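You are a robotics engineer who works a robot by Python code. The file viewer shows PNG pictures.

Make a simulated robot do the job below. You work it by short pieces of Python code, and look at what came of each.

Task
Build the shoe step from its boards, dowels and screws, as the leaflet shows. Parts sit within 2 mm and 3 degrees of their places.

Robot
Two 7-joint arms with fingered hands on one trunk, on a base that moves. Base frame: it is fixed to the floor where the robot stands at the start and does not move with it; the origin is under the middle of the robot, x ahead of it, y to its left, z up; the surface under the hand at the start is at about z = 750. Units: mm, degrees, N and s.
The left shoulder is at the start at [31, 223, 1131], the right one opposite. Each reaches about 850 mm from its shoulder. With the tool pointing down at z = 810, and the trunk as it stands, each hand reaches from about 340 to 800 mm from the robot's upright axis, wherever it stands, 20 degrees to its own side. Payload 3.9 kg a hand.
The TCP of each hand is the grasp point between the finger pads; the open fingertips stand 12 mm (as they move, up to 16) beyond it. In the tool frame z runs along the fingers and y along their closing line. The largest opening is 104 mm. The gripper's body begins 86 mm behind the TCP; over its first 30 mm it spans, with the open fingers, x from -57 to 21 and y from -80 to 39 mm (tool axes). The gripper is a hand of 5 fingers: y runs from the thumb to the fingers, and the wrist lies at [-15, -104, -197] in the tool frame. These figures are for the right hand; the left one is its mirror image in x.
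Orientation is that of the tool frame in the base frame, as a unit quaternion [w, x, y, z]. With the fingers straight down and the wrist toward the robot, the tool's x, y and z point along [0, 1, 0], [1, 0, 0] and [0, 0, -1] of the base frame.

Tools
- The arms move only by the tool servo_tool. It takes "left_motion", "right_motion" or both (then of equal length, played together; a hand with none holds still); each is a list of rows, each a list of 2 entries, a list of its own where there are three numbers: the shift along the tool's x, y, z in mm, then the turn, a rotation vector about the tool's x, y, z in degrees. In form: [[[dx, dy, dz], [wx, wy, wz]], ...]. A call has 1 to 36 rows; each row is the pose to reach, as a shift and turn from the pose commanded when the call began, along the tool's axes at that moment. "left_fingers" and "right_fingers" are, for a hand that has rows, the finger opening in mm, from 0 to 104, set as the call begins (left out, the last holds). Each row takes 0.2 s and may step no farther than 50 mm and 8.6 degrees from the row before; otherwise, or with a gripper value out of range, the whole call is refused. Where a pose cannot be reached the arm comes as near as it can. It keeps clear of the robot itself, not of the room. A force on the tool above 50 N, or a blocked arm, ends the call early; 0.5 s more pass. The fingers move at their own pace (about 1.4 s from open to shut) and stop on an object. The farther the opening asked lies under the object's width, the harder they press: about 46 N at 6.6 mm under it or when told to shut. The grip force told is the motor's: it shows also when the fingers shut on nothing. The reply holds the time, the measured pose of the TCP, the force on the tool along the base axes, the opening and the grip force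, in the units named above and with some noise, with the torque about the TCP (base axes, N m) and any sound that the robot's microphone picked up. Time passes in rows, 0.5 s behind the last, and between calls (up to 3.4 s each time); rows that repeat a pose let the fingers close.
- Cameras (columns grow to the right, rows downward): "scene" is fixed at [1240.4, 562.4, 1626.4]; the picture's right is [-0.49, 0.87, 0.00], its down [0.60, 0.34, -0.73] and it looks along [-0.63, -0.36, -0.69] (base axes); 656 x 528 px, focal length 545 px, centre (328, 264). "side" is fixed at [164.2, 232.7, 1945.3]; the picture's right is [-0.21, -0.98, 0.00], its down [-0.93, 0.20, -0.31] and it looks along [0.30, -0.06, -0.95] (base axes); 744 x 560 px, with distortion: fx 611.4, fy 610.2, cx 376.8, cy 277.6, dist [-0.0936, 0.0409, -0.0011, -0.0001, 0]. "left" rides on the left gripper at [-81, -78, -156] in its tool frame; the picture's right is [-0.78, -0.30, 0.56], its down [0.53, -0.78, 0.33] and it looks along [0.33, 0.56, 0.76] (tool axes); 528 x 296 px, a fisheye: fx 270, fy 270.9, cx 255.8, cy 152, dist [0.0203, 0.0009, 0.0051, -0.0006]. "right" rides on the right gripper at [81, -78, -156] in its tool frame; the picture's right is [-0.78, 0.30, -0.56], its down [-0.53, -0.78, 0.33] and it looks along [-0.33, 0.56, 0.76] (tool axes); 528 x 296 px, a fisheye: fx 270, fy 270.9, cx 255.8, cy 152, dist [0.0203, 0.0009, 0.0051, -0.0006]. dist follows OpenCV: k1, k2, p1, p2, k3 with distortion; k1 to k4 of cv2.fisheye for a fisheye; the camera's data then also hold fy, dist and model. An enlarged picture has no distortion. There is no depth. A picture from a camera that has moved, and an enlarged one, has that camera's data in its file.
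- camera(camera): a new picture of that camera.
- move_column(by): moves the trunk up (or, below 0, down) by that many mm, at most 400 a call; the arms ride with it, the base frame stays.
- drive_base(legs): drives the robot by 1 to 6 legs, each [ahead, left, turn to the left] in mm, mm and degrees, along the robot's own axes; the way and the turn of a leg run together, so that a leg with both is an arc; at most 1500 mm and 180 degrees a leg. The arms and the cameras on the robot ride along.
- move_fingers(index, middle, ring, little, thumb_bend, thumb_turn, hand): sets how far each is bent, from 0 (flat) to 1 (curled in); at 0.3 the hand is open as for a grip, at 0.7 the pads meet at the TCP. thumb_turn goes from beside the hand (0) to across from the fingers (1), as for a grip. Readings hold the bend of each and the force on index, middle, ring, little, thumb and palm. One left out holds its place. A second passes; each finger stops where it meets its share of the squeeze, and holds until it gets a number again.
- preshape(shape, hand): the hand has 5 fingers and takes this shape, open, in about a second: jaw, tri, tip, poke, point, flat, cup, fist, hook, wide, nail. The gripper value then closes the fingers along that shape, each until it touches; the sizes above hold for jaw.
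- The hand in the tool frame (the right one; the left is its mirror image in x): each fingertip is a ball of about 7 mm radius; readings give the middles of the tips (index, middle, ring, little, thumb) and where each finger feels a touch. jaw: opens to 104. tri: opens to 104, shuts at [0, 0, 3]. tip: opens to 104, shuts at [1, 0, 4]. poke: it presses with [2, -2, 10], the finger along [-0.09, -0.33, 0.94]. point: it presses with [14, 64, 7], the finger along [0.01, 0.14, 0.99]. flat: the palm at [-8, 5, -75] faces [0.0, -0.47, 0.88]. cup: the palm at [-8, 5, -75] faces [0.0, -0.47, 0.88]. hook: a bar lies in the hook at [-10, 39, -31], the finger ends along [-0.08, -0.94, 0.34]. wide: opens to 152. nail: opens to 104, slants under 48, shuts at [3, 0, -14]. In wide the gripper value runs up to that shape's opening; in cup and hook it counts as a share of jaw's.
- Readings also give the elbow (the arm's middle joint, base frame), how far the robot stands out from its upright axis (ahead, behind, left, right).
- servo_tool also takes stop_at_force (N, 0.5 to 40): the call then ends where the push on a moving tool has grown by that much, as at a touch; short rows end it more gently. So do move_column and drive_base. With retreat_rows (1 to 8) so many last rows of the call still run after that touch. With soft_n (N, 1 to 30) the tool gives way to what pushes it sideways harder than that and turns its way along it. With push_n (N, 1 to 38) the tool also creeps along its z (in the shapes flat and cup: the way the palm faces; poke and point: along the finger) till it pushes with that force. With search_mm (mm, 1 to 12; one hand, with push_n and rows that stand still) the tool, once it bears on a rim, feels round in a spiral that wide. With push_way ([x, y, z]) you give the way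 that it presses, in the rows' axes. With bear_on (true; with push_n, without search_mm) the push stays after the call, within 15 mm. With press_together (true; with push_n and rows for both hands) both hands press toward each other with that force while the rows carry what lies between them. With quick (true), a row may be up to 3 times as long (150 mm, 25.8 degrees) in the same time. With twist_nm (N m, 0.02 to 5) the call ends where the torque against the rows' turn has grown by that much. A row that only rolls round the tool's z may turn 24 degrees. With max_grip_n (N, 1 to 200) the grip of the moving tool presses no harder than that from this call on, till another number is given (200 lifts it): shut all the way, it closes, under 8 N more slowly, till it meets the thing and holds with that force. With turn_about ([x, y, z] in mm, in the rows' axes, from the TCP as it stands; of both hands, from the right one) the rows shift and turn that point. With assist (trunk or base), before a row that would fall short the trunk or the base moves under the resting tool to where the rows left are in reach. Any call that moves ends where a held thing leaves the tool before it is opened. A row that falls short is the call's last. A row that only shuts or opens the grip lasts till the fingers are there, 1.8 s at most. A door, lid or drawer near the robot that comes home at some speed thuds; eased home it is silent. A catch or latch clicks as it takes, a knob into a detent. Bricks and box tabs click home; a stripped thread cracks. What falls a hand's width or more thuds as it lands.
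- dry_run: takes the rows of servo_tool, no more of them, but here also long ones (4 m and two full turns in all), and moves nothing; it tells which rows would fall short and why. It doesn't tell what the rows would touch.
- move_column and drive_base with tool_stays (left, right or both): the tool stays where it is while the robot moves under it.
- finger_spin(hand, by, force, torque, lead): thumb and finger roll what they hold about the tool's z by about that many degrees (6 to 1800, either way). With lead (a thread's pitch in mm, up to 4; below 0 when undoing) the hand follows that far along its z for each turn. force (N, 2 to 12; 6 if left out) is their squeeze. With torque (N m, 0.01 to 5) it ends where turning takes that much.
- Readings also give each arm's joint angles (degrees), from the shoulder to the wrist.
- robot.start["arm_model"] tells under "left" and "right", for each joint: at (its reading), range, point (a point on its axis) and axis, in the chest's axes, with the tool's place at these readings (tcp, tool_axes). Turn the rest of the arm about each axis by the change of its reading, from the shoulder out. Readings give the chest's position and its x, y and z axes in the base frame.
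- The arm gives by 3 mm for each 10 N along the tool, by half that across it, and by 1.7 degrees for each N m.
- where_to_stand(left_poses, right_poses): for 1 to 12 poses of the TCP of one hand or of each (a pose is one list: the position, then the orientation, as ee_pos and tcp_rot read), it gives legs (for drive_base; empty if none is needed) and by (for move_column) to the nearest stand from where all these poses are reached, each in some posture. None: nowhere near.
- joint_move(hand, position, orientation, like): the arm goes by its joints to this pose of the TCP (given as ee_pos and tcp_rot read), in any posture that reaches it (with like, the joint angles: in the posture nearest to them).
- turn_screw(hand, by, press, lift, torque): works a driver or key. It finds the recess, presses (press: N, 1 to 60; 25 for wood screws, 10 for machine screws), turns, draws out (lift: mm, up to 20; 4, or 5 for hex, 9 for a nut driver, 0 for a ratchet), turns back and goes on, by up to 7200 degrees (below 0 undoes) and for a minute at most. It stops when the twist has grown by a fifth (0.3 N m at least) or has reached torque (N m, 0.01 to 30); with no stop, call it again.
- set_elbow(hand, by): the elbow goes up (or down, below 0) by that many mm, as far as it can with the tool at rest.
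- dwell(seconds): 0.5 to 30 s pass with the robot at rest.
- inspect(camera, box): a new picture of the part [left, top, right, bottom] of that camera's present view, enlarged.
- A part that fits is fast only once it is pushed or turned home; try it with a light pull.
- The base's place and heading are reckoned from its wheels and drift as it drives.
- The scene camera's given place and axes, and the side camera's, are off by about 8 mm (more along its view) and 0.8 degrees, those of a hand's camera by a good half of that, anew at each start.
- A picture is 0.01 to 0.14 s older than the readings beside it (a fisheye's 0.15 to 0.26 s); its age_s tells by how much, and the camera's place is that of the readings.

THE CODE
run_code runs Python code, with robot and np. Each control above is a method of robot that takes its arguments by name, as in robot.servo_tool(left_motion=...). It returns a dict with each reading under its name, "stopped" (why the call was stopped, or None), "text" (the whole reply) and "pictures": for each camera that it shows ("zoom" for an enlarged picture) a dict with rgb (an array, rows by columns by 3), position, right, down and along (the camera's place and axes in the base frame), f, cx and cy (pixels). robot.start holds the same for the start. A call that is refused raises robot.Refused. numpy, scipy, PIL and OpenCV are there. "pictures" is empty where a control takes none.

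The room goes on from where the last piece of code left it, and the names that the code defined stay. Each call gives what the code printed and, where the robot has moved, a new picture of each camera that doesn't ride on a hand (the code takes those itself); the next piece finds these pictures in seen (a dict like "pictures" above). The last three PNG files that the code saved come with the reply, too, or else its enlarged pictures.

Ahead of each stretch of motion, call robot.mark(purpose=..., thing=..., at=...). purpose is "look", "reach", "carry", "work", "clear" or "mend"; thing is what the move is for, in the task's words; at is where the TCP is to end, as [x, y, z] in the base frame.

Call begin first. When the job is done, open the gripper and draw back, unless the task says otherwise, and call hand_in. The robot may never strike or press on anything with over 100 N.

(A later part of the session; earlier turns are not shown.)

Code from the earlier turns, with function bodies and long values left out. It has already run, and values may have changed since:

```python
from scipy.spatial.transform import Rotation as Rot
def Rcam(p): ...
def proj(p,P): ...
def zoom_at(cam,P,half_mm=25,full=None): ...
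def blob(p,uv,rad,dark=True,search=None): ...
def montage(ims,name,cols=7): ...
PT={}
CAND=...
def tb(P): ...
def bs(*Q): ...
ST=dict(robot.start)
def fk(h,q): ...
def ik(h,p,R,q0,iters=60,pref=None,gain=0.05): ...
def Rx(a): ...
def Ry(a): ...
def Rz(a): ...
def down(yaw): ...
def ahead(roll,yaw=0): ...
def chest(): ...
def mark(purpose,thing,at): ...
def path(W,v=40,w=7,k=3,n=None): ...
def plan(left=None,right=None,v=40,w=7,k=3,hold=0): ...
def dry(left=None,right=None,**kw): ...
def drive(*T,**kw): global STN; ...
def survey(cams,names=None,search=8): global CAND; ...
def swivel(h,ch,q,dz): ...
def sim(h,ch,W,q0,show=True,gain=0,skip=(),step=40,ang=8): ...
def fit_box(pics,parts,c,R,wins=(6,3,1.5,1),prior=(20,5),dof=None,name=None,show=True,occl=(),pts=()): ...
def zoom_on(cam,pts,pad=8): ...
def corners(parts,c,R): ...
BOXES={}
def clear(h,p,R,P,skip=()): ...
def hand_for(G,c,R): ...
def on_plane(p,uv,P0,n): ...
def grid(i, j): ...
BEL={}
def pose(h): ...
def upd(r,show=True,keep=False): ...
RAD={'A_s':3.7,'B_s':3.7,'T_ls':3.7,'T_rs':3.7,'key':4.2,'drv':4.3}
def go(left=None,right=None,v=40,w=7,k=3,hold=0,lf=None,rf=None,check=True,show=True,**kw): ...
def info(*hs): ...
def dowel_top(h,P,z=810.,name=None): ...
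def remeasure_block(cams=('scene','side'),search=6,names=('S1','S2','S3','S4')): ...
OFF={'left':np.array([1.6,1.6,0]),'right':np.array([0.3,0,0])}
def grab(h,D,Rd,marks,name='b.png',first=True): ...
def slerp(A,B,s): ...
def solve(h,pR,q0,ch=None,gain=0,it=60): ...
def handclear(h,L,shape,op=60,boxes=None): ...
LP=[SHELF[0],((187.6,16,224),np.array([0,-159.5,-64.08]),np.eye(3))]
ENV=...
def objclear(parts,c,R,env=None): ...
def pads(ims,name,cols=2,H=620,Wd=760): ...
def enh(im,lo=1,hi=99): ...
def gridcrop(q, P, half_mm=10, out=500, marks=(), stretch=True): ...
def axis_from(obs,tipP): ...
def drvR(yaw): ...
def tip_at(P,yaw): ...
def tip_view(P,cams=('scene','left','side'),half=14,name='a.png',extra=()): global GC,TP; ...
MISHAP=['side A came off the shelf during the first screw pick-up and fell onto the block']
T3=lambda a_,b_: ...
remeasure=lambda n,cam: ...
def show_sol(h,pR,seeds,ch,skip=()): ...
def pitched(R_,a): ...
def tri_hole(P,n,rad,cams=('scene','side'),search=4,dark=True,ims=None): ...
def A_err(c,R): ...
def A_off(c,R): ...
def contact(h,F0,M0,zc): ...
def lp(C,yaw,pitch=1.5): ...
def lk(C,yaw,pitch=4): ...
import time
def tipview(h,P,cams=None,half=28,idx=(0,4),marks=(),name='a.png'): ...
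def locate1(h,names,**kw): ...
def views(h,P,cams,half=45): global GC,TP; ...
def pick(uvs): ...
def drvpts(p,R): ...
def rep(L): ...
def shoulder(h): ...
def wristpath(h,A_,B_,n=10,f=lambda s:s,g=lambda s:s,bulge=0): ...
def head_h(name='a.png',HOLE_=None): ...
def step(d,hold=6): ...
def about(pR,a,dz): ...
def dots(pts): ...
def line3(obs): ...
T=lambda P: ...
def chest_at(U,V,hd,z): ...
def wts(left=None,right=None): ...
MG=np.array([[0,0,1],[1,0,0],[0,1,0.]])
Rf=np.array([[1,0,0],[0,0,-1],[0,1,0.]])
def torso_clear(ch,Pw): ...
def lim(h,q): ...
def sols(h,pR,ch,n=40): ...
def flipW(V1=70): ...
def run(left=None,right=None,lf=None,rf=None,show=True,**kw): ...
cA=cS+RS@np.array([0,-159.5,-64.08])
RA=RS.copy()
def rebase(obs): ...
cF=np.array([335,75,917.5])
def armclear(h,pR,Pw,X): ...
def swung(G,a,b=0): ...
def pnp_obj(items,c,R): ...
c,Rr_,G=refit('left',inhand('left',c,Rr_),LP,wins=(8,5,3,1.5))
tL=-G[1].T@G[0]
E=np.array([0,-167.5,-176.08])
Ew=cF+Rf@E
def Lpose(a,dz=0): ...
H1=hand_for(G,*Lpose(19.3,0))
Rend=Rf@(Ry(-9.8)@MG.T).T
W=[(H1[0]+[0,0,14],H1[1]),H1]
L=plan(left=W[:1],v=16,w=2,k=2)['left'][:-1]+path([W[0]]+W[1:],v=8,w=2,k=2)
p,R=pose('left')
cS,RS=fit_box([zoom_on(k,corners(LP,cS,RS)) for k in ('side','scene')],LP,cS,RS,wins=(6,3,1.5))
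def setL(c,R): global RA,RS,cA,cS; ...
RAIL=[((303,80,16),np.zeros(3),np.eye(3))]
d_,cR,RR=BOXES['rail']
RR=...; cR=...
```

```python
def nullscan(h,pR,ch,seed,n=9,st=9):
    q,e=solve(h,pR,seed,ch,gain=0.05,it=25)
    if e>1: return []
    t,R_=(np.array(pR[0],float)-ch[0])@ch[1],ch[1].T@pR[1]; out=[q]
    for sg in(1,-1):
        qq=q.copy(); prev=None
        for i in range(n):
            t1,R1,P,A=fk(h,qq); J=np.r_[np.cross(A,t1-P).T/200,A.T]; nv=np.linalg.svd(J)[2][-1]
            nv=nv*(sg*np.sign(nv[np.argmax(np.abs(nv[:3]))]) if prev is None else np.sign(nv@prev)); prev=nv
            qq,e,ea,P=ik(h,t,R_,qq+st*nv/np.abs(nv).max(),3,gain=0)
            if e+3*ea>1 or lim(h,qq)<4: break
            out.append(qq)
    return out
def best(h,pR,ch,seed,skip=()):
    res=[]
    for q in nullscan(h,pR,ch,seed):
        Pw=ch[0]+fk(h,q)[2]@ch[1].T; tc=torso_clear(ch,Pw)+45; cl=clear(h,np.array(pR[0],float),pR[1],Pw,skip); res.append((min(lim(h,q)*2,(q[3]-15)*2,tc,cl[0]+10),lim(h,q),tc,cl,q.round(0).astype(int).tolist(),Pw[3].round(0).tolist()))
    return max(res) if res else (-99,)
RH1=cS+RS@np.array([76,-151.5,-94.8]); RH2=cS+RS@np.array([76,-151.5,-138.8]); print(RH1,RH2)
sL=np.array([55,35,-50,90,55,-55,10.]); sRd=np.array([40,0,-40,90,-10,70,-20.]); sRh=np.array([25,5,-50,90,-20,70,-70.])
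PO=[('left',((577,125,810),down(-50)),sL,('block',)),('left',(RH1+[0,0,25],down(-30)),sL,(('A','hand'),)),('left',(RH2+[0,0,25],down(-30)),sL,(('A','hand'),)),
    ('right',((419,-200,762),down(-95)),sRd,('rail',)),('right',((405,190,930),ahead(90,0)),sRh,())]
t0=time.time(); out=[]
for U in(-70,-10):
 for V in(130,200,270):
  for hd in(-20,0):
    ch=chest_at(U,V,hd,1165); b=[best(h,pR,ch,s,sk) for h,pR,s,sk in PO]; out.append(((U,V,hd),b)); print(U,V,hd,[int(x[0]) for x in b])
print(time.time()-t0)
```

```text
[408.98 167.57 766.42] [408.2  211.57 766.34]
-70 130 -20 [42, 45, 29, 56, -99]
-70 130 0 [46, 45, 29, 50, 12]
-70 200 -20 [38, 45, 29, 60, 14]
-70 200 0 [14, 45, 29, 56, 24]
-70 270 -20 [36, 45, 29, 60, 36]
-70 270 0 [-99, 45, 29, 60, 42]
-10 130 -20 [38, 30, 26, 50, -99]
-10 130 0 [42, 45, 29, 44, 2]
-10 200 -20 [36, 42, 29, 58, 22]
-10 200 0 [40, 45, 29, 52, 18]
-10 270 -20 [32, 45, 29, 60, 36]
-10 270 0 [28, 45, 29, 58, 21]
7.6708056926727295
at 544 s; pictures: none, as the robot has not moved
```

```python
for st in((-40,250,-15),(-30,260,-8)):
    ch=chest_at(*st,1165); print(st)
    for h,pR,s,sk in PO: print('  ',best(h,pR,ch,s,sk))
    for h,pR,s,sk in [('right',((575,35,810),down(45)),np.array([60,20,-80,45,-85,38,140.]),('block',)),('right',((604,4,810),down(45)),np.array([60,20,-80,45,-85,38,140.]),('block',)),('right',((394,73,1095),down(60)),np.array([85,28,-78,100,-80,60,140.]),()),('right',((275,71,1095),down(60)),np.array([85,28,-78,100,-80,60,140.]),()),('left',((608,154,810),down(-50)),sL,('block',)),('left',((408,212,1095),down(-50)),np.array([80,35,-50,110,70,-80,20.]),())]: print('   *',best(h,pR,ch,s,sk))
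p,R=pose('left'); print(dry(left=[(p-RS[:,0]*88,R)]))
```

```text
(-40, 250, -15)
   (35, 23, 265, (25, 'fore', 'drv'), [92, 13, -123, 61, 94, -25, 18], [366.0, 433.0, 1149.0])
   (45, 36, 231, (35, 'cam', 'shelf'), [81, 28, -109, 108, 32, -63, 86], [355.0, 515.0, 1094.0])
   (29, 31, 225, (19, 'wrist', 'sdrv'), [85, 34, -115, 113, 30, -59, 89], [351.0, 550.0, 1117.0])
   (60, 30, 296, (50, 'hand', 'table'), [85, 29, -117, 68, -117, 81, -49], [168.0, -184.0, 1113.0])
   (36, 18, 48, (58, 'hand', 'shelf'), [23, -5, -70, 94, 106, 96, -14], [49.0, 42.0, 860.0])
   * (32, 32, 250, (22, 'cam', 'shelf'), [80, 9, -97, 35, -62, 46, 132], [222.0, -86.0, 1088.0])
   * (-99,)
   * (44, 22, 262, (63, 'hand', 'shelf'), [134, 32, -125, 96, -35, 46, 144], [100.0, -181.0, 1344.0])
   * (26, 13, 213, (63, 'hand', 'shelf'), [146, 46, -128, 122, -44, 42, 158], [14.0, -226.0, 1349.0])
   * (24, 12, 262, (16, 'fore', 'drv'), [95, 11, -134, 55, 124, -20, -5], [366.0, 425.0, 1162.0])
   * (58, 29, 234, (127, 'hand', 'shelf'), [95, 40, -68, 115, 78, -82, 39], [343.0, 583.0, 1181.0])
(-30, 260, -8)
   (36, 21, 240, (26, 'fore', 'drv'), [91, 1, -125, 52, 108, -25, 7], [346.0, 421.0, 1143.0])
   (45, 41, 229, (35, 'cam', 'shelf'), [77, 19, -104, 102, 33, -64, 79], [335.0, 524.0, 1072.0])
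   (29, 35, 226, (19, 'wrist', 'sdrv'), [82, 25, -110, 108, 32, -60, 83], [334.0, 559.0, 1098.0])
   (60, 30, 326, (50, 'hand', 'table'), [82, 43, -112, 79, -122, 84, -46], [176.0, -206.0, 1111.0])
   (31, 18, 31, (58, 'hand', 'shelf'), [17, 0, -64, 100, 102, 96, -17], [53.0, 43.0, 848.0])
   * (32, 34, 226, (22, 'cam', 'shelf'), [54, 13, -27, 54, -127, 71, 138], [211.0, -67.0, 976.0])
   * (np.float64(42.09171344032541), 34, 275, (65, 'cam', 'shelf'), [84, 19, -111, 36, -42, 43, 124], [256.0, -98.0, 1109.0])
   * (36, 18, 275, (63, 'hand', 'shelf'), [136, 45, -124, 104, -46, 48, 154], [114.0, -207.0, 1321.0])
   * (14, 7, 205, (63, 'hand', 'shelf'), [154, 57, -133, 129, -51, 46, 165], [26.0, -243.0, 1322.0])
   * (24, 12, 238, (14, 'fore', 'drv'), [92, -1, -135, 44, 135, -24, -15], [345.0, 415.0, 1146.0])
   * (68, 34, 233, (127, 'hand', 'shelf'), [96, 30, -69, 110, 78, -81, 38], [332.0, 585.0, 1186.0])
dry 5 rows: ['every row is in reach']
True
at 544 s; pictures: scene, side
```

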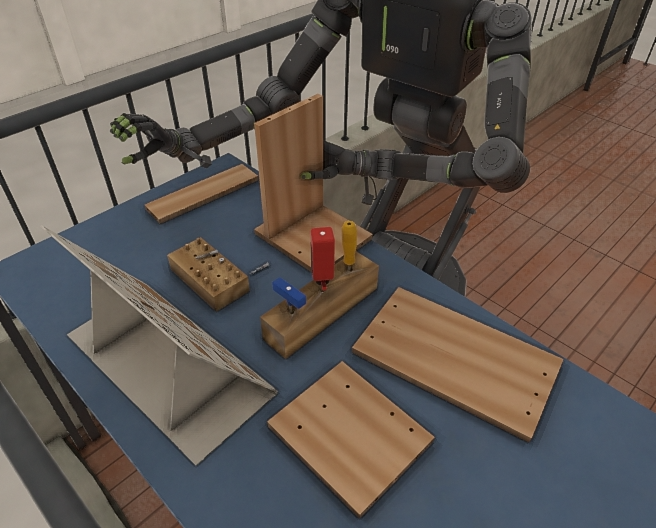

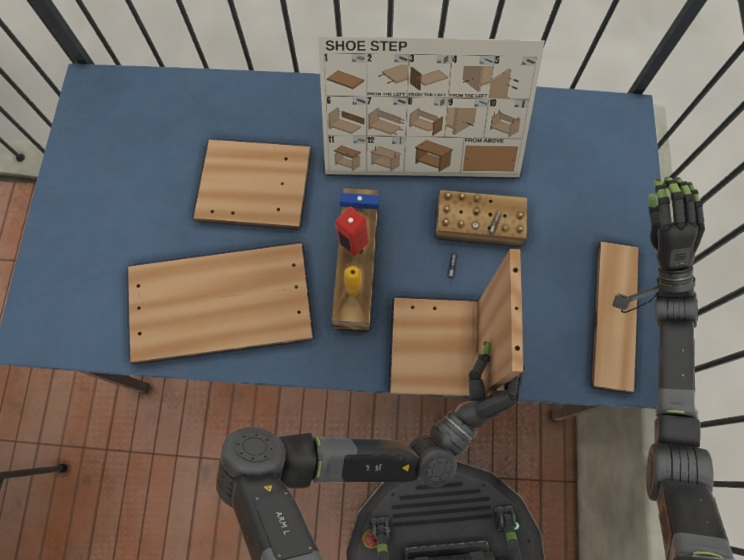

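```python
p,R=pose('left'); T=((225,385,1075),down(-15))
W=[(p-RS[:,0]*90,R),((212,190,935),slerp(R,T[1],0.35)),((215,310,1010),slerp(R,T[1],0.75)),T]
L=[(p,R)]*2+plan(left=W,v=38,w=7.5,k=2)['left']; print(handclear('left',L,'jaw',46))
q,log=sim('left',chest(),[pose('left')]+W,np.array(ST['left_joint angles']),skip=('A',)); print([torso_clear(chest(),l[3]) for l in log]); print(dry(left=W,v=38,w=7.5,k=2))
```

```text
[11, 11, 11, 11, 12, 9, 8, 20, 34, 45, 61, 77, 95, 115, 135, 156, 178, 199, 222, 244, 268, 279]
  [218.  67. 893.] [  51   29 -114  120  -71  -63   12] err 0.0 elbow [ 49. 462. 962.] clear (3, 'hand', 'shelf')
  [212. 190. 935.] [  52   45 -103  141  -46  -75   26] err 23.1 elbow [  6. 530. 997.] clear (62, 'hand', 'shelf')
  [ 215.  310. 1010.] [ 124   67 -119  141   52  -54   43] err 76.1 elbow [ -60.  598. 1231.] clear (94, 'hand', 'shelf')
  [ 225.  385. 1075.] [ 138   75 -117  126   92  -64   29] err 16.9 elbow [-111.  608. 1230.] clear (207, 'hand', 'shelf')
[76, 46, 17, 10, 4, 0, -1, -1, 5, 19, 40, 87, 116, 126, 133, 138, 150, 180, 212]
dry 20 rows: ['left hand would fall short: row 9, 10, 11, 12, 13, 14, 15, 16, 17, 18, 19, 20 (row 9: joint 4 at its end (1 is at the shoulder); short by 11.0 mm and 4.0 degrees; another posture of the arm reaches the last pose; with assist the robot looks for a place from which the rows are in reach)']
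False
at 544 s; pictures: scene, side
```

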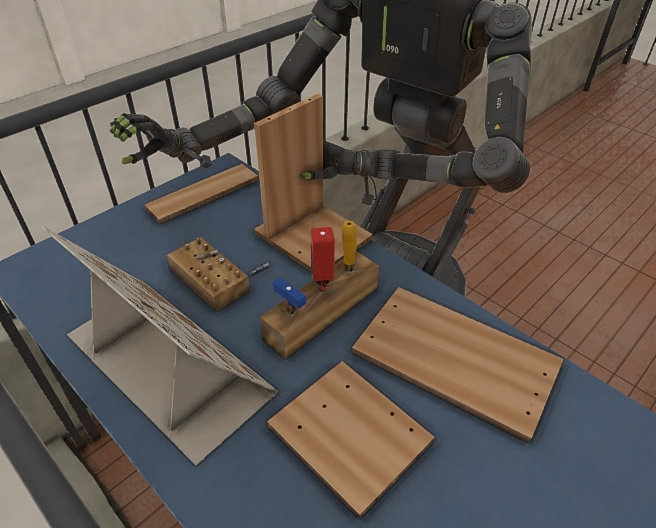

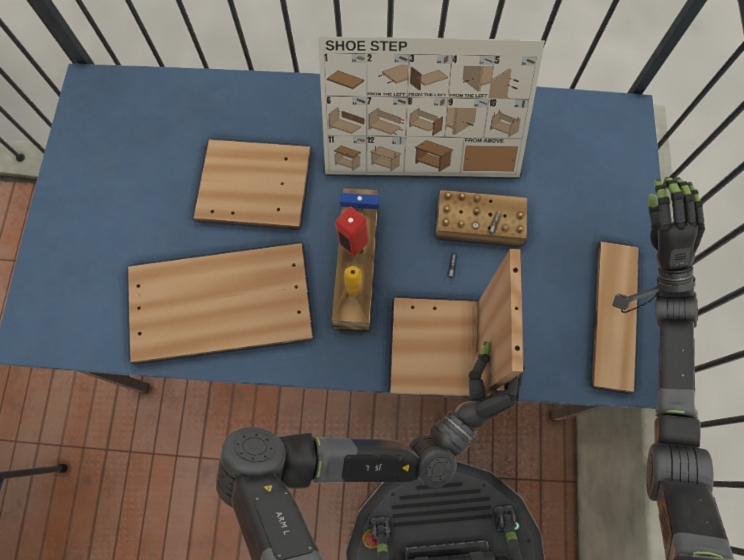

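```python
T=((325,320,1050),down(-20))
W=[(p-RS[:,0]*92,R),((222,150,900),slerp(R,T[1],0.15)),((290,205,945),slerp(R,T[1],0.5)),((320,260,1010),slerp(R,T[1],0.8)),T]
L=[(p,R)]*2+plan(left=W,v=38,w=7.5,k=2)['left']; print(handclear('left',L,'jaw',46))
q,log=sim('left',chest(),[pose('left')]+W,np.array(ST['left_joint angles']),skip=('A',))
if dry(left=W,v=38,w=7.5,k=2):
    mark('clear','shelf',T[0]); run(left=L,lf=46)
    setL(*fit_box([zoom_on(k,corners(LP,cS,RS)) for k in ('side','scene')],LP,cS,RS,wins=(6,3,1.5)))
```

```text
[11, 11, 11, 11, 10, 7, 19, 27, 25, 32, 42, 52, 63, 76, 89, 102, 116, 132, 152, 174, 196, 207]
  [216.  67. 893.] [  51   29 -114  120  -71  -63   12] err 0.0 elbow [ 48. 462. 961.] clear (3, 'hand', 'shelf')
  [222. 150. 900.] [  52   42 -111  131  -63  -64   21] err 0.0 elbow [ 13. 521. 991.] clear (62, 'hand', 'shelf')
  [290. 205. 945.] [ 66  45 -90 137  -6 -70  30] err 0.0 elbow [  41.  537. 1052.] clear (48, 'hand', 'shelf')
  [ 320.  260. 1010.] [ 82  50 -73 126  48 -71  33] err 0.0 elbow [  42.  556. 1125.] clear (74, 'hand', 'shelf')
  [ 325.  320. 1050.] [ 87  54 -67 110  76 -75  27] err 0.0 elbow [  25.  570. 1151.] clear (143, 'hand', 'sdrv')
dry 20 rows: ['every row is in reach']
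t=550.9  
left p [ 324.3  323.8 1047.3] read-p [0. 0. 0.] dR [0. 0. 0.] F [-0.7  0.1 -0.2] M [-0.03 -0.05  0.  ] gap 45.5 grip 0.1 ff [0.1, 0.0, 0.0, 0.0, 0.0, 0.0] q [86, 54, -67, 111, 76, -75, 27] elb [  22.  571. 1148.]
fit c [334.69  71.69 918.2 ] axes [[0.9998, 0.0176, -0.0002], [0.0002, 0.0013, 1.0], [0.0176, -0.9998, 0.0013]] n/med [(444, 0.1), (467, 0.27)]
at 551 s; pictures: scene, side, 1740_zoom.png, 1742_zoom.png
```

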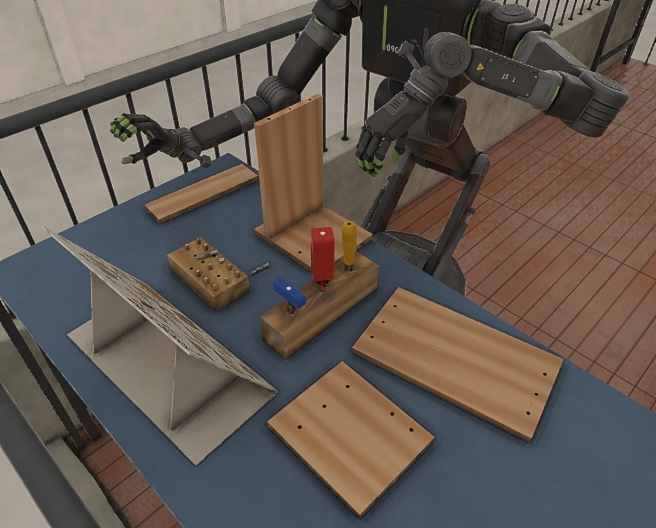

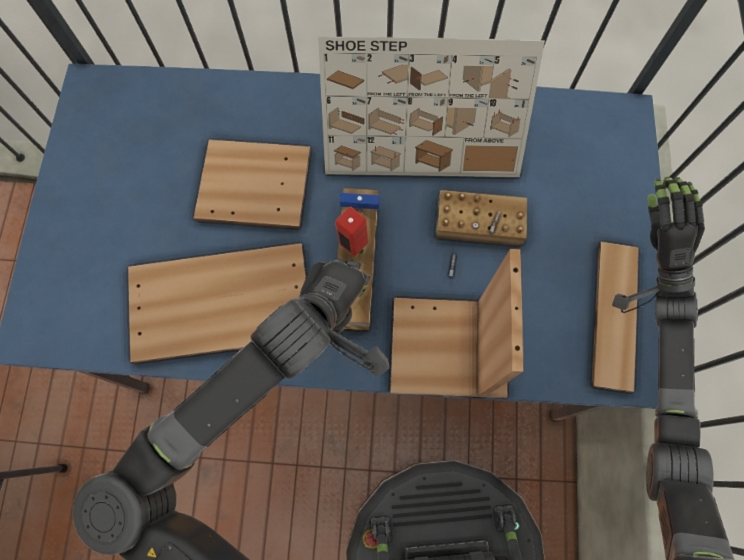

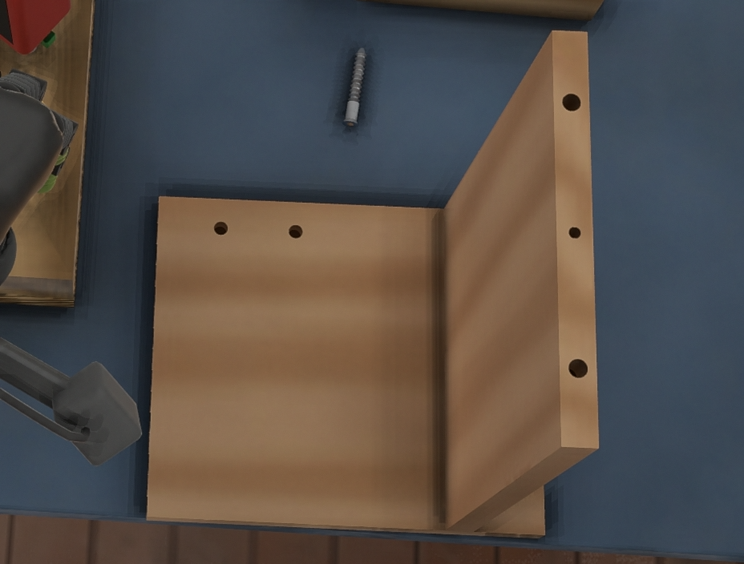

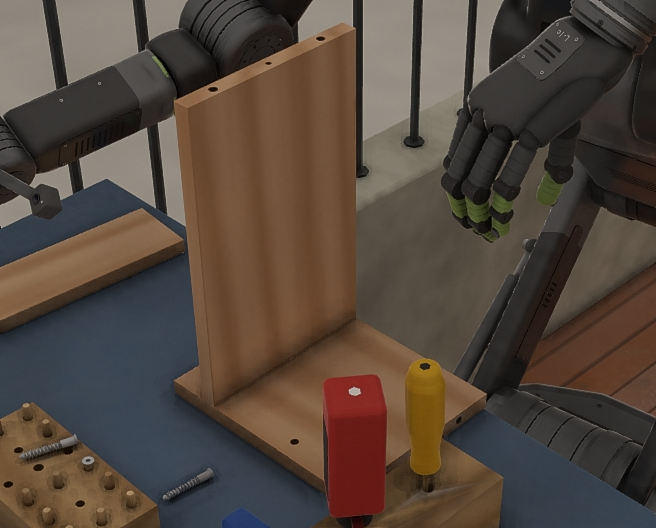

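```python
D=np.r_[grid(0,5)[:2],810.]; mark('reach','dowel',D)
drive((-35,255,-15)); upd(robot.preshape(shape='tip',hand='left')); info()
survey(['left'],['T_r1','T_rs','T_r2','S1','B_f','B_s','B_b','key'],search=12)
```

```text
t=553.0  
legs [[88.1, 201.5, -23.5]] stand (array([-36.08, 253.82]), np.float64(-15.675625137500061))
t=553.9  
left p [ 489.1  303.  1048.1] read-p [0. 0. 0.] dR [0. 0. 0.] F [-0.1  0.2  0.6] M [-0.01  0.02 -0.01] gap 97.8 grip 0.1 ff [0.0, 0.1, 0.1, 0.1, 0.0, 0.0] q [86, 54, -67, 111, 76, -75, 28] elb [ 316.  655. 1148.]
right p [ 521.7 -292.1  965.4] read-p [0. 0. 0.] dR [0. 0. 0.] F [-0.  -0.2 -0.5] M [ 0.01  0.03 -0.01] gap 49.9 grip 0.1 ff [0.0, 0.1, 0.1, 0.0, 0.1, 0.0] q [33, 20, 4, 52, -12, 47, 21] elb [  68. -119.  907.]
at 554 s; pictures: scene, side, a.png
```

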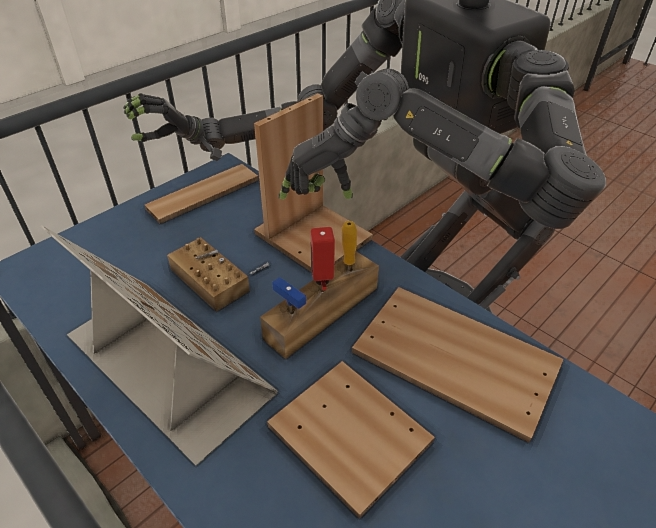

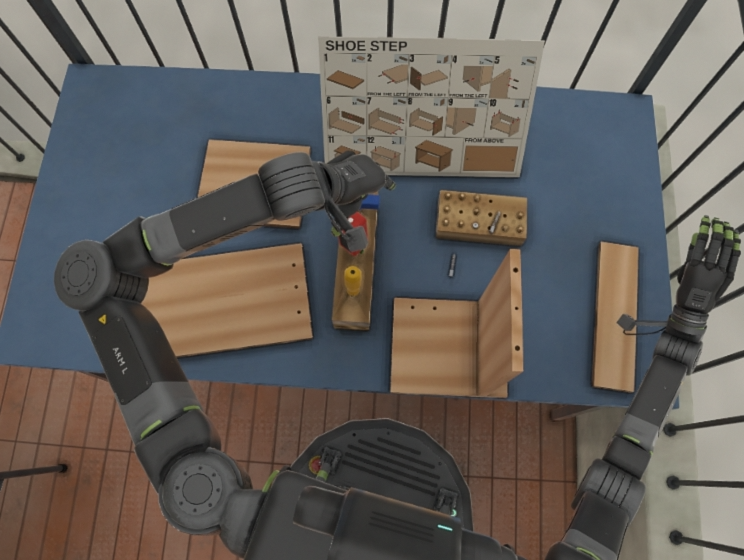

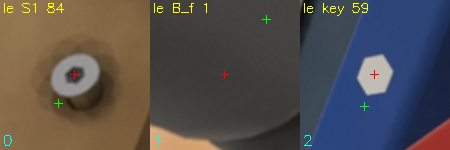

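```python
old=tb(PT['S1']); remeasure_block(names=('S1',))
ims=[]; Z=np.array([0,0,1.])
for n,P,rad in(('A_r1',cS+RS@np.array([76,-151.5,-94.8]),4),('A_r2',cS+RS@np.array([76,-151.5,-138.8]),4),('h12',np.r_[grid(1,2)[:2],795],4),('h14',np.r_[grid(1,4)[:2],795],3.6),('h11',np.r_[grid(1,1)[:2],795],3.6),('h22',np.r_[grid(2,2)[:2],795],3.6)):
    X,res,pl=tri_hole(P,Z,rad,ims=ims); print(n,P.round(1),None if X is None else X.round(2),res,[x.round(2) for x in pl])
X,res,pl=tri_hole(old,Z,5,dark=False,ims=ims); print('S1',old.round(2),X.round(2),res)
montage(ims,'a.png',7)
```

```text
{'S1': [-0.1, 0.0]}
A_r1 [409.  167.6 766.6] [408.8  168.18 765.91] [0.02, 0.02] [array([409.29, 168.71, 766.57]), array([408.62, 168.25, 766.57])]
A_r2 [408.2 211.6 766.5] [408.51 210.74 768.16] [1.86, 1.86] [array([408.09, 207.69, 766.51]), array([407.78, 212.15, 766.51])]
h12 [605.7  64.  795. ] [605.83  63.88 796.09] [0.05, 0.05] [array([605.27,  62.74, 795.  ]), array([606.28,  63.73, 795.  ])]
h14 [607.4 124.  795. ] [607.67 123.9  796.15] [0.0, 0.0] [array([607.06, 122.84, 795.  ]), array([608.18, 123.76, 795.  ])]
h11 [604.9  34.  795. ] [604.99  33.87 796.08] [0.03, 0.03] [array([604.4 ,  32.79, 795.  ]), array([605.49,  33.63, 795.  ])]
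h22 [636.   63.1 795. ] [635.78  62.95 796.1 ] [0.01, 0.01] [array([635.23,  61.85, 795.  ]), array([636.3 ,  62.76, 795.  ])]
S1 [576.2   94.95 805.1 ] [576.11  94.93 805.06] [0.03, 0.03]
at 554 s; pictures: a.png
```

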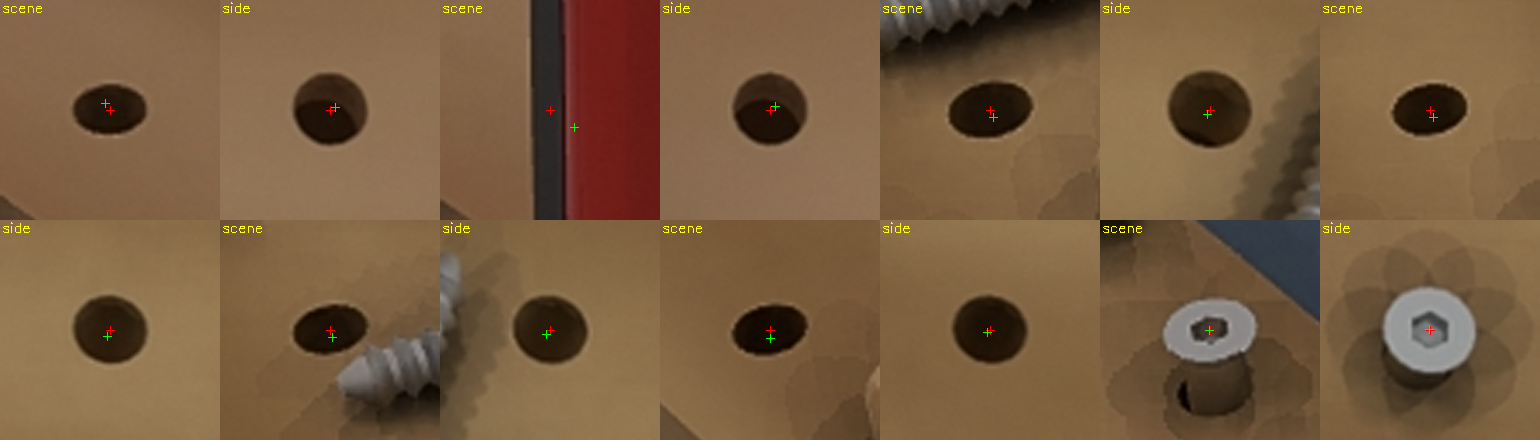

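```python
for n,P in dict(A_r1=(408.8,168.18,765.9),A_r2=(408.0,212.15,765.9),h12=(605.83,63.88,796.1),h14=(607.67,123.9,796.1),h11=(604.99,33.87,796.1),h22=(635.78,62.95,796.1)).items(): PT[n]=bs(np.array(P))
RAD['h12']=4.45
for n in('A_b','A_f','A_s','h02'): PT.pop(n,None)
for n,x,rad in(('E_f',-59.85,4),('E_s',0,2.6),('E_b',59.85,4)):
    X,res,pl=tri_hole(cS+RS@np.array([x,151.5,0]),Z,rad); print(n,X.round(2),res); PT[n]=bs(X)
RAD['E_s']=2.6
survey(['left'],['S1','key','A_r1','A_r2','h14','h12','h22','h11'],search=12)
```

```text
E_f [ 274.57   70.78 1069.35] [0.12, 0.12]
E_s [ 334.58   71.89 1069.42] [0.09, 0.09]
E_b [ 394.55   73.01 1069.5 ] [0.11, 0.11]
at 554 s; pictures: a.png
```

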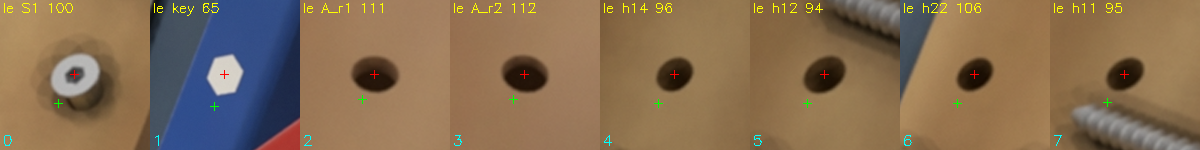

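```python
rebase(CAND); setL(cS-[0,-0.2,0.5],RS)
D=np.r_[grid(0,5)[:2],810.]; Rd=down(-42); RH1=tb(PT['A_r1']); RH2=tb(PT['A_r2']); Ri=down(-32)
W=[((545,205,985),Rd),(D+[-4,6,70],Rd),(D+[0,0,24],Rd)]
W2=[(D,Rd),(D+[0,0,32],Rd),((500,165,850),slerp(Rd,Ri,0.5)),(RH1+[8,0,60],Ri),(RH1+[0,0,25],Ri),(RH1+[0,0,20],Ri)]
q,log=sim('left',chest(),[pose('left')]+W+W2,np.array(ST['left_joint angles']),skip=('block',('A','hand')))
```

```text
base [2.2  5.62 0.33 0.02] res [0.12 0.2  0.1  0.1  0.04 0.05 0.15 0.13] stand (array([-35.54, 257.25]), np.float64(-15.350983570574506))
  [545. 205. 985.] [ 83  35 -73  92  64 -69  30] err 0.0 elbow [ 360.  559. 1123.] clear (86, 'hand', 'drv')
  [574. 161. 880.] [ 75  25 -77  77  57 -57  28] err 0.0 elbow [ 361.  508. 1077.] clear (43, 'fore', 'drv')
  [578. 155. 834.] [ 72  23 -79  72  55 -52  27] err 0.0 elbow [ 356.  496. 1056.] clear (8, 'fore', 'drv')
  [578. 155. 810.] [ 70  22 -79  70  54 -50  26] err 0.0 elbow [ 353.  492. 1046.] clear (-9, 'fore', 'drv')
  [578. 155. 842.] [ 72  23 -78  72  55 -53  27] err 0.0 elbow [ 357.  497. 1060.] clear (14, 'fore', 'drv')
  [500. 165. 850.] [ 70  29 -80  95  44 -64  48] err 0.0 elbow [ 349.  533. 1054.] clear (28, 'fore', 'drv')
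  [417. 168. 826.] [ 64  30 -83 110  31 -74  66] err 0.0 elbow [ 336.  539. 1026.] clear (39, 'cam', 'shelf')
  [409. 168. 791.] [ 60  29 -85 108  26 -71  67] err 0.0 elbow [ 327.  539. 1009.] clear (38, 'fore', 'sdrv')
  [409. 168. 786.] [ 60  29 -85 107  26 -71  68] err 0.0 elbow [ 326.  538. 1006.] clear (36, 'fore', 'sdrv')
at 554 s; pictures: none, as the robot has not moved
```

```python
q0=np.array(ST['left_joint angles']); Rd=down(-38)
W=[((545,205,985),Rd),(D+[-4,6,70],Rd),(D+[0,0,24],Rd)]
W2=[(D,Rd),(D+[0,0,32],Rd),((500,165,850),slerp(Rd,Ri,0.5)),(RH1+[8,0,60],Ri),(RH1+[0,0,25],Ri),(RH1+[0,0,20],Ri)]
for dz in(70,120):
    q1=swivel('left',chest(),q0,dz); print(dz,q1.round(0))
    q,log=sim('left',chest(),[pose('left')]+W+W2,q1,skip=('block',('A','hand')))
```

```text
70 [109.  56. -95. 111.  84. -61.  30.]
  [545. 205. 985.] [101  36 -99  93  73 -56  42] err 0.0 elbow [ 359.  562. 1203.] clear (86, 'hand', 'drv')
  [574. 161. 880.] [  90   25 -102   78   66  -46   43] err 0.0 elbow [ 373.  503. 1148.] clear (50, 'cam', 'shelf')
  [578. 155. 834.] [  86   22 -104   73   63  -42   43] err 0.0 elbow [ 372.  488. 1122.] clear (25, 'fore', 'drv')
  [578. 155. 810.] [  83   21 -104   70   61  -40   44] err 0.0 elbow [ 371.  483. 1109.] clear (6, 'fore', 'drv')
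  [578. 155. 842.] [  87   23 -104   73   64  -43   43] err 0.0 elbow [ 373.  489. 1127.] clear (31, 'fore', 'drv')
  [500. 165. 850.] [  88   28 -105   95   50  -52   65] err 0.0 elbow [ 370.  522. 1136.] clear (37, 'wrist', 'drv')
  [417. 168. 826.] [  84   29 -106  110   37  -64   82] err 0.0 elbow [ 367.  524. 1113.] clear (39, 'cam', 'shelf')
  [409. 168. 791.] [  80   27 -108  108   32  -63   85] err 0.0 elbow [ 363.  519. 1091.] clear (40, 'cam', 'shelf')
  [409. 168. 786.] [  79   27 -108  107   31  -62   85] err 0.0 elbow [ 363.  519. 1088.] clear (40, 'cam', 'shelf')
120 [ 125.   54. -116.  111.   90.  -51.   31.]
  [545. 205. 985.] [ 114   32 -117   93   81  -44   46] err 0.0 elbow [ 351.  548. 1259.] clear (86, 'hand', 'drv')
  [574. 161. 880.] [ 101   21 -120   78   74  -36   48] err 0.0 elbow [ 374.  484. 1197.] clear (50, 'cam', 'shelf')
  [578. 155. 834.] [  95   19 -121   73   71  -32   50] err 0.0 elbow [ 376.  468. 1169.] clear (33, 'fore', 'drv')
  [578. 155. 810.] [  93   18 -122   70   69  -31   51] err 0.0 elbow [ 376.  463. 1153.] clear (16, 'fore', 'drv')
  [578. 155. 842.] [  96   19 -121   73   72  -33   49] err 0.0 elbow [ 376.  470. 1174.] clear (40, 'fore', 'drv')
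  [500. 165. 850.] [ 100   24 -122   95   53  -42   76] err 0.0 elbow [ 373.  498. 1194.] clear (37, 'wrist', 'drv')
  [417. 168. 826.] [  96   24 -121  110   39  -56   94] err 0.0 elbow [ 374.  498. 1172.] clear (39, 'cam', 'shelf')
  [409. 168. 791.] [  91   23 -122  108   33  -56   97] err 0.0 elbow [ 374.  491. 1146.] clear (40, 'cam', 'shelf')
  [409. 168. 786.] [  91   22 -122  107   33  -56   97] err 0.0 elbow [ 374.  490. 1142.] clear (40, 'cam', 'shelf')
at 554 s; pictures: none, as the robot has not moved
```

```python
D=np.r_[grid(0,4)[:2],810.]; Rd=down(-42); mark('reach','dowel',D)
upd(robot.set_elbow(hand='left',by=110)); info('left')
W=[((545,195,985),Rd),(D+[-4,6,70],Rd),(D+[0,0,22]-Rd@OFF['left'],Rd)]
go(left=W,v=32,k=3,hold=2,lf=17)
Pw=chest()[0]+fk('left',np.array(ST['left_joint angles']))[2]@chest()[1].T; print(clear('left',*pose('left'),Pw,('block',)))
BEL.pop('left',None); MK=['S1','h12','h14','h11','h22']; obs=locate1('left',MK,save_as='b.png')
D=dowel_top('left',D,name='c.png')
tipview('left',D+[0,0,6],half=30,marks=[D]); print(ST['left_fingertips'])
```

```text
t=555.4  
left p [ 489.2  309.1 1048.3] read-p [0. 0. 0.] dR [0. 0. 0.] F [-0.4 -0.  -0.4] M [-0.    0.04  0.01] gap 98.0 grip 0.1 ff [0.0, 0.1, 0.0, 0.0, 0.1, 0.0] q [121, 55, -110, 111, 88, -54, 31] elb [ 295.  667. 1254.]
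t=558.3  {'left_mean force': [-0.36, -0.18, -0.15], 'right_mean force': [-0.37, 0.39, 0.13]}
left p [574.9 124.8 832. ] read-p [ 2.3 -2.7 -0.8] dR [ 0.1 -0.1 -0.2] F [ 0.   0.6 -0.2] M [ 0.01 -0.04  0.02] gap 15.2 grip 0.0 ff [0.1, 0.0, 0.0, 0.0, 0.0, 0.0] q [91, 15, -115, 67, 74, -34, 40] elb [ 377.  450. 1147.]
(27, 'cam', 'shelf')
pnp left off the reading [-0.2   1.13 -0.05 -0.01 -0.01  0.06] res [0.08 0.04 0.08 0.07]
left at [576.96 123.3  831.15]
dowel top [577.27 123.66 810.  ] off grid [ 0.1 -1.3] score 5.0
[[-0.7, 14.3, 5.0], [8.9, -4.3, -47.6], [24.8, -6.8, -56.1], [36.0, -7.3, -62.2], [0.3, -15.9, 2.7]]
at 558 s; pictures: scene, side, b.png, c.png, a.png
```

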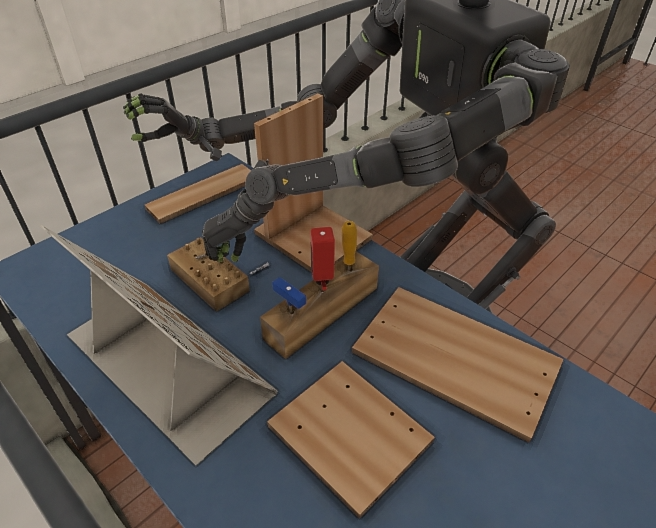

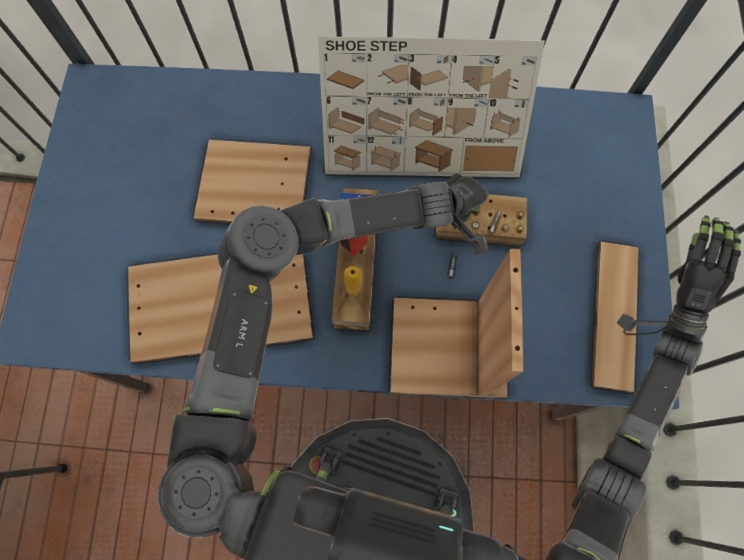

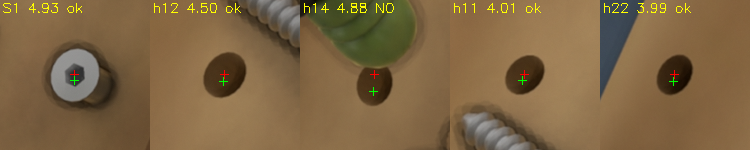

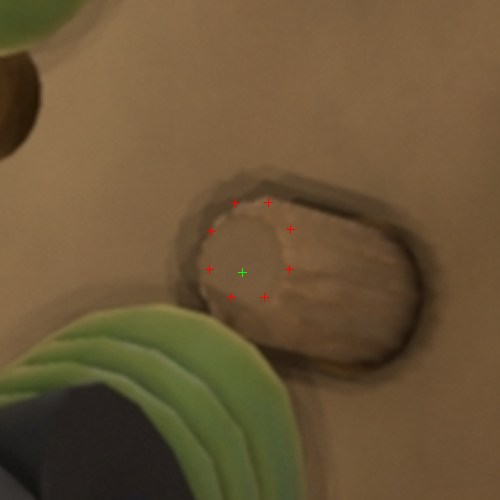

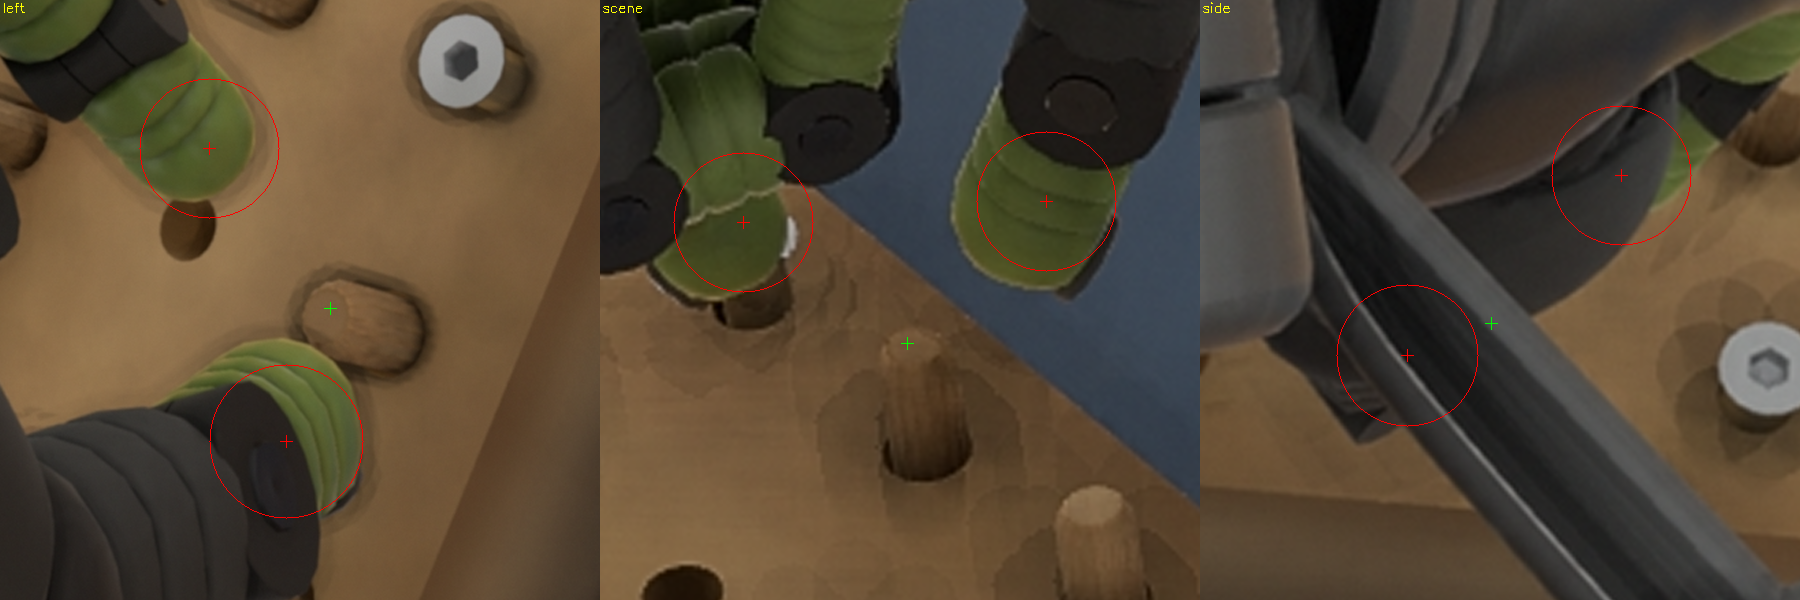

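```python
p,R=grab('left',D,Rd,MK); info('left'); print(ST.get('left_touch'))
tipview('left',D,('left','scene'),half=22,marks=[D])
```

```text
pnp left off the reading [-0.04  0.14  0.41 -0.02 -0.    0.05] res [0.06 0.04 0.09 0.06 0.02]
left at [573.28 124.42 809.91]
dowel top [577.57 124.46 810.  ] off grid [0.3 0.8] score 6.1
dowel in hand axes [ 2.89  3.17 -0.11]
pnp left off the reading [-0.66  0.28 -0.13  0.   -0.    0.01] res [0.02 0.02 0.02 0.04 0.02]
left at [575.45 123.91 810.87]
dowel top [577.37 124.66 810.  ] off grid [-0.2  0.2] score 7.6
dowel in hand axes [1.84 0.93 0.86]
t=562.0  {'left_mean force': [-0.91, -0.22, 0.67], 'right_mean force': [-0.05, -0.03, -0.08]}
left p [575.4 123.9 810.9] read-p [-0.5 -1.2 -1.2] dR [ 0.3 -0.3 -0.3] F [-2.5 -0.9  1.9] M [-0.01 -0.01  0.02] gap 0.0 grip 4.9 ff [0.0, 0.1, 0.1, 0.0, 0.1, 0.0] q [89, 14, -115, 65, 71, -33, 41] elb [ 374.  446. 1135.]
[[-3.5, 2.1, 3.8], [-1.0, -6.3, 2.9]]
t=563.5  {'left_mean force': [-0.67, -0.18, 0.41], 'right_mean force': [0.14, -0.01, 0.11]}
left p [575.4 123.9 810.9] read-p [ 0.7  0.3 -0.4] dR [ 0.2 -0.4 -0.2] F [-0.2 -0.5 -0.5] M [-0.04 -0.01 -0.02] gap 15.1 grip 0.1 ff [0.1, 0.0, 0.0, 0.1, 0.0, 0.0] q [88, 15, -115, 65, 72, -33, 41] elb [ 372.  446. 1135.]
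Traceback (most recent call last):
  File "code258", line 1, in <module>
    p,R=grab('left',D,Rd,MK); info('left'); print(ST.get('left_touch'))
        ~~~~^^^^^^^^^^^^^^^^
  File "code74", line 32, in grab
    go(**{h:[(p+[0,0,0.02],R)]},k=1,**{key:16}); raise RuntimeError('no hold; opened again')
                                                 ^^^^^^^^^^^^^^^^^^^^^^^^^^^^^^^^^^^^^^^^^^^
RuntimeError: no hold; opened again
at 564 s; pictures: scene, side, b.png
```

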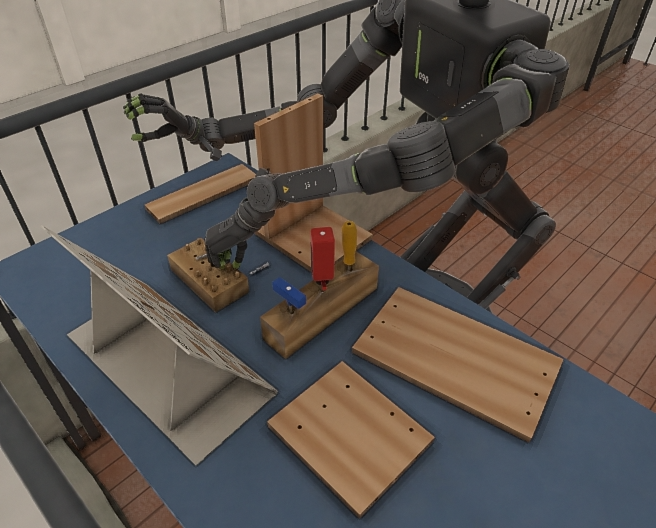

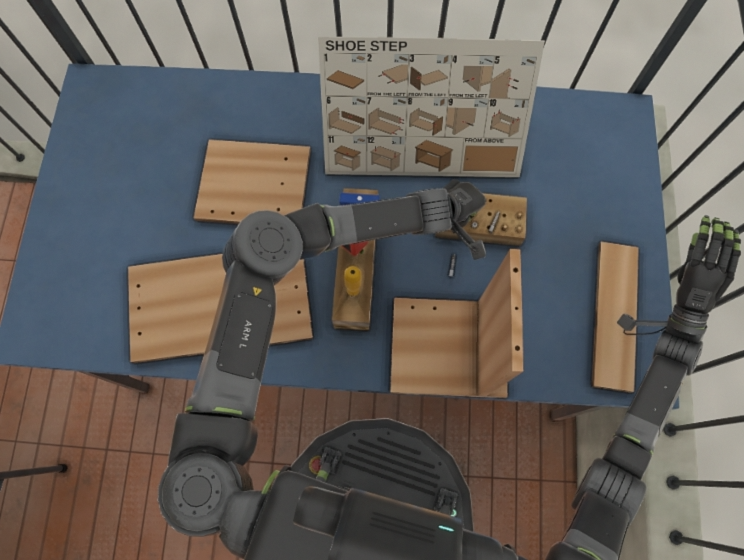

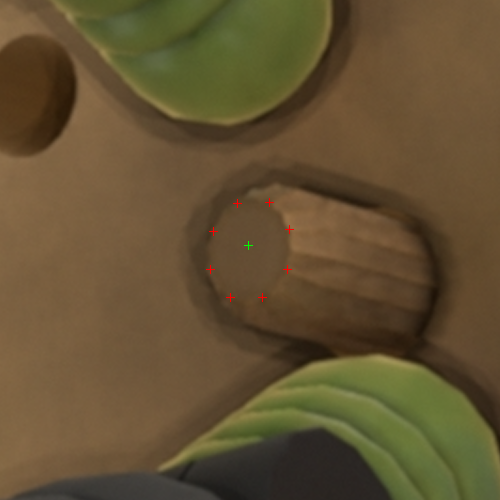

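```python
MISHAP.append('t=562: one dowel pinch slipped off, dowel stayed in block')
ims=[]
def remeasure_marks(names=('S1','h12','h14','h11','h22'),cams=('scene','side')):
    got={}
    for n in names:
        P=tb(PT[n]); v=[]
        for cam in cams:
            q=zoom_at(cam,PT[n],20); k=q['f']/((PT[n]-q['position'])@Rcam(q))[2]; dark=n[0]!='S'; r0=RAD.get(n,4.0 if dark else 5.0); b=blob(q,proj(q,PT[n])[0],r0*0.85*k,dark,7*k)
            if b is None: continue
            d=q['position']-PT[n]; Q=(PT[n]-q['position'])@Rcam(q); rr=b[1]/k/np.sqrt(abs(d[2])/np.linalg.norm(d)*np.linalg.norm(Q)/Q[2])
            if b[2]>25 and abs(rr-r0)<0.3: v.append(on_plane(q,[b[0]],P,Z)[0])
        if v: got[n]=np.mean(v,0)
    print({n:(v-tb(PT[n]))[:2].round(1).tolist() for n,v in got.items()})
    if len(got)>=2:
        A=np.array([tb(PT[n])[:2] for n in got]); B=np.array([got[n][:2] for n in got]); a_=A-A.mean(0); b_=B-B.mean(0)
        th=np.arctan2((a_[:,0]*b_[:,1]-a_[:,1]*b_[:,0]).sum(),(a_*b_).sum()); Rr=Rz(np.degrees(th))[:2,:2]
        if np.abs(A-B).max()>0.3:
            for n in [k for k in PT if k in('S1','S2','S3','S4') or k[0]=='h']: P=tb(PT[n]); PT[n]=bs(np.r_[B.mean(0)+Rr@(P[:2]-A.mean(0)),P[2]])
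            print('block moved',(B-A).mean(0).round(1),round(np.degrees(th),2))
remeasure_marks()
BEL.pop('left',None); obs=locate1('left',MK); D=dowel_top('left',np.r_[grid(0,4)[:2],810.]); p,R=pose('left'); print(R.T@(D-p), np.array(ST['left_fingertips'])[[0,4]].tolist())
tipview('left',D,('left','scene'),half=22,marks=[D])
```

```text
{'S1': [1.5, 1.4], 'h12': [1.1, 1.2], 'h14': [1.9, 1.1], 'h11': [0.7, 1.2], 'h22': [1.2, 0.7]}
block moved [1.3 1.1] -0.73
pnp left off the reading [-0.67  0.1   0.04 -0.07  0.    0.02] res [0.17 0.09 0.13 0.12 0.03]
left at [575.49 124.26 810.54]
dowel top [581.76 128.16 810.  ] off grid [2.7 1.7] score 2.8
[7.09 2.06 0.57] [[0.0, 14.5, 4.1], [0.2, -15.8, 2.4]]
at 564 s; pictures: a.png
```

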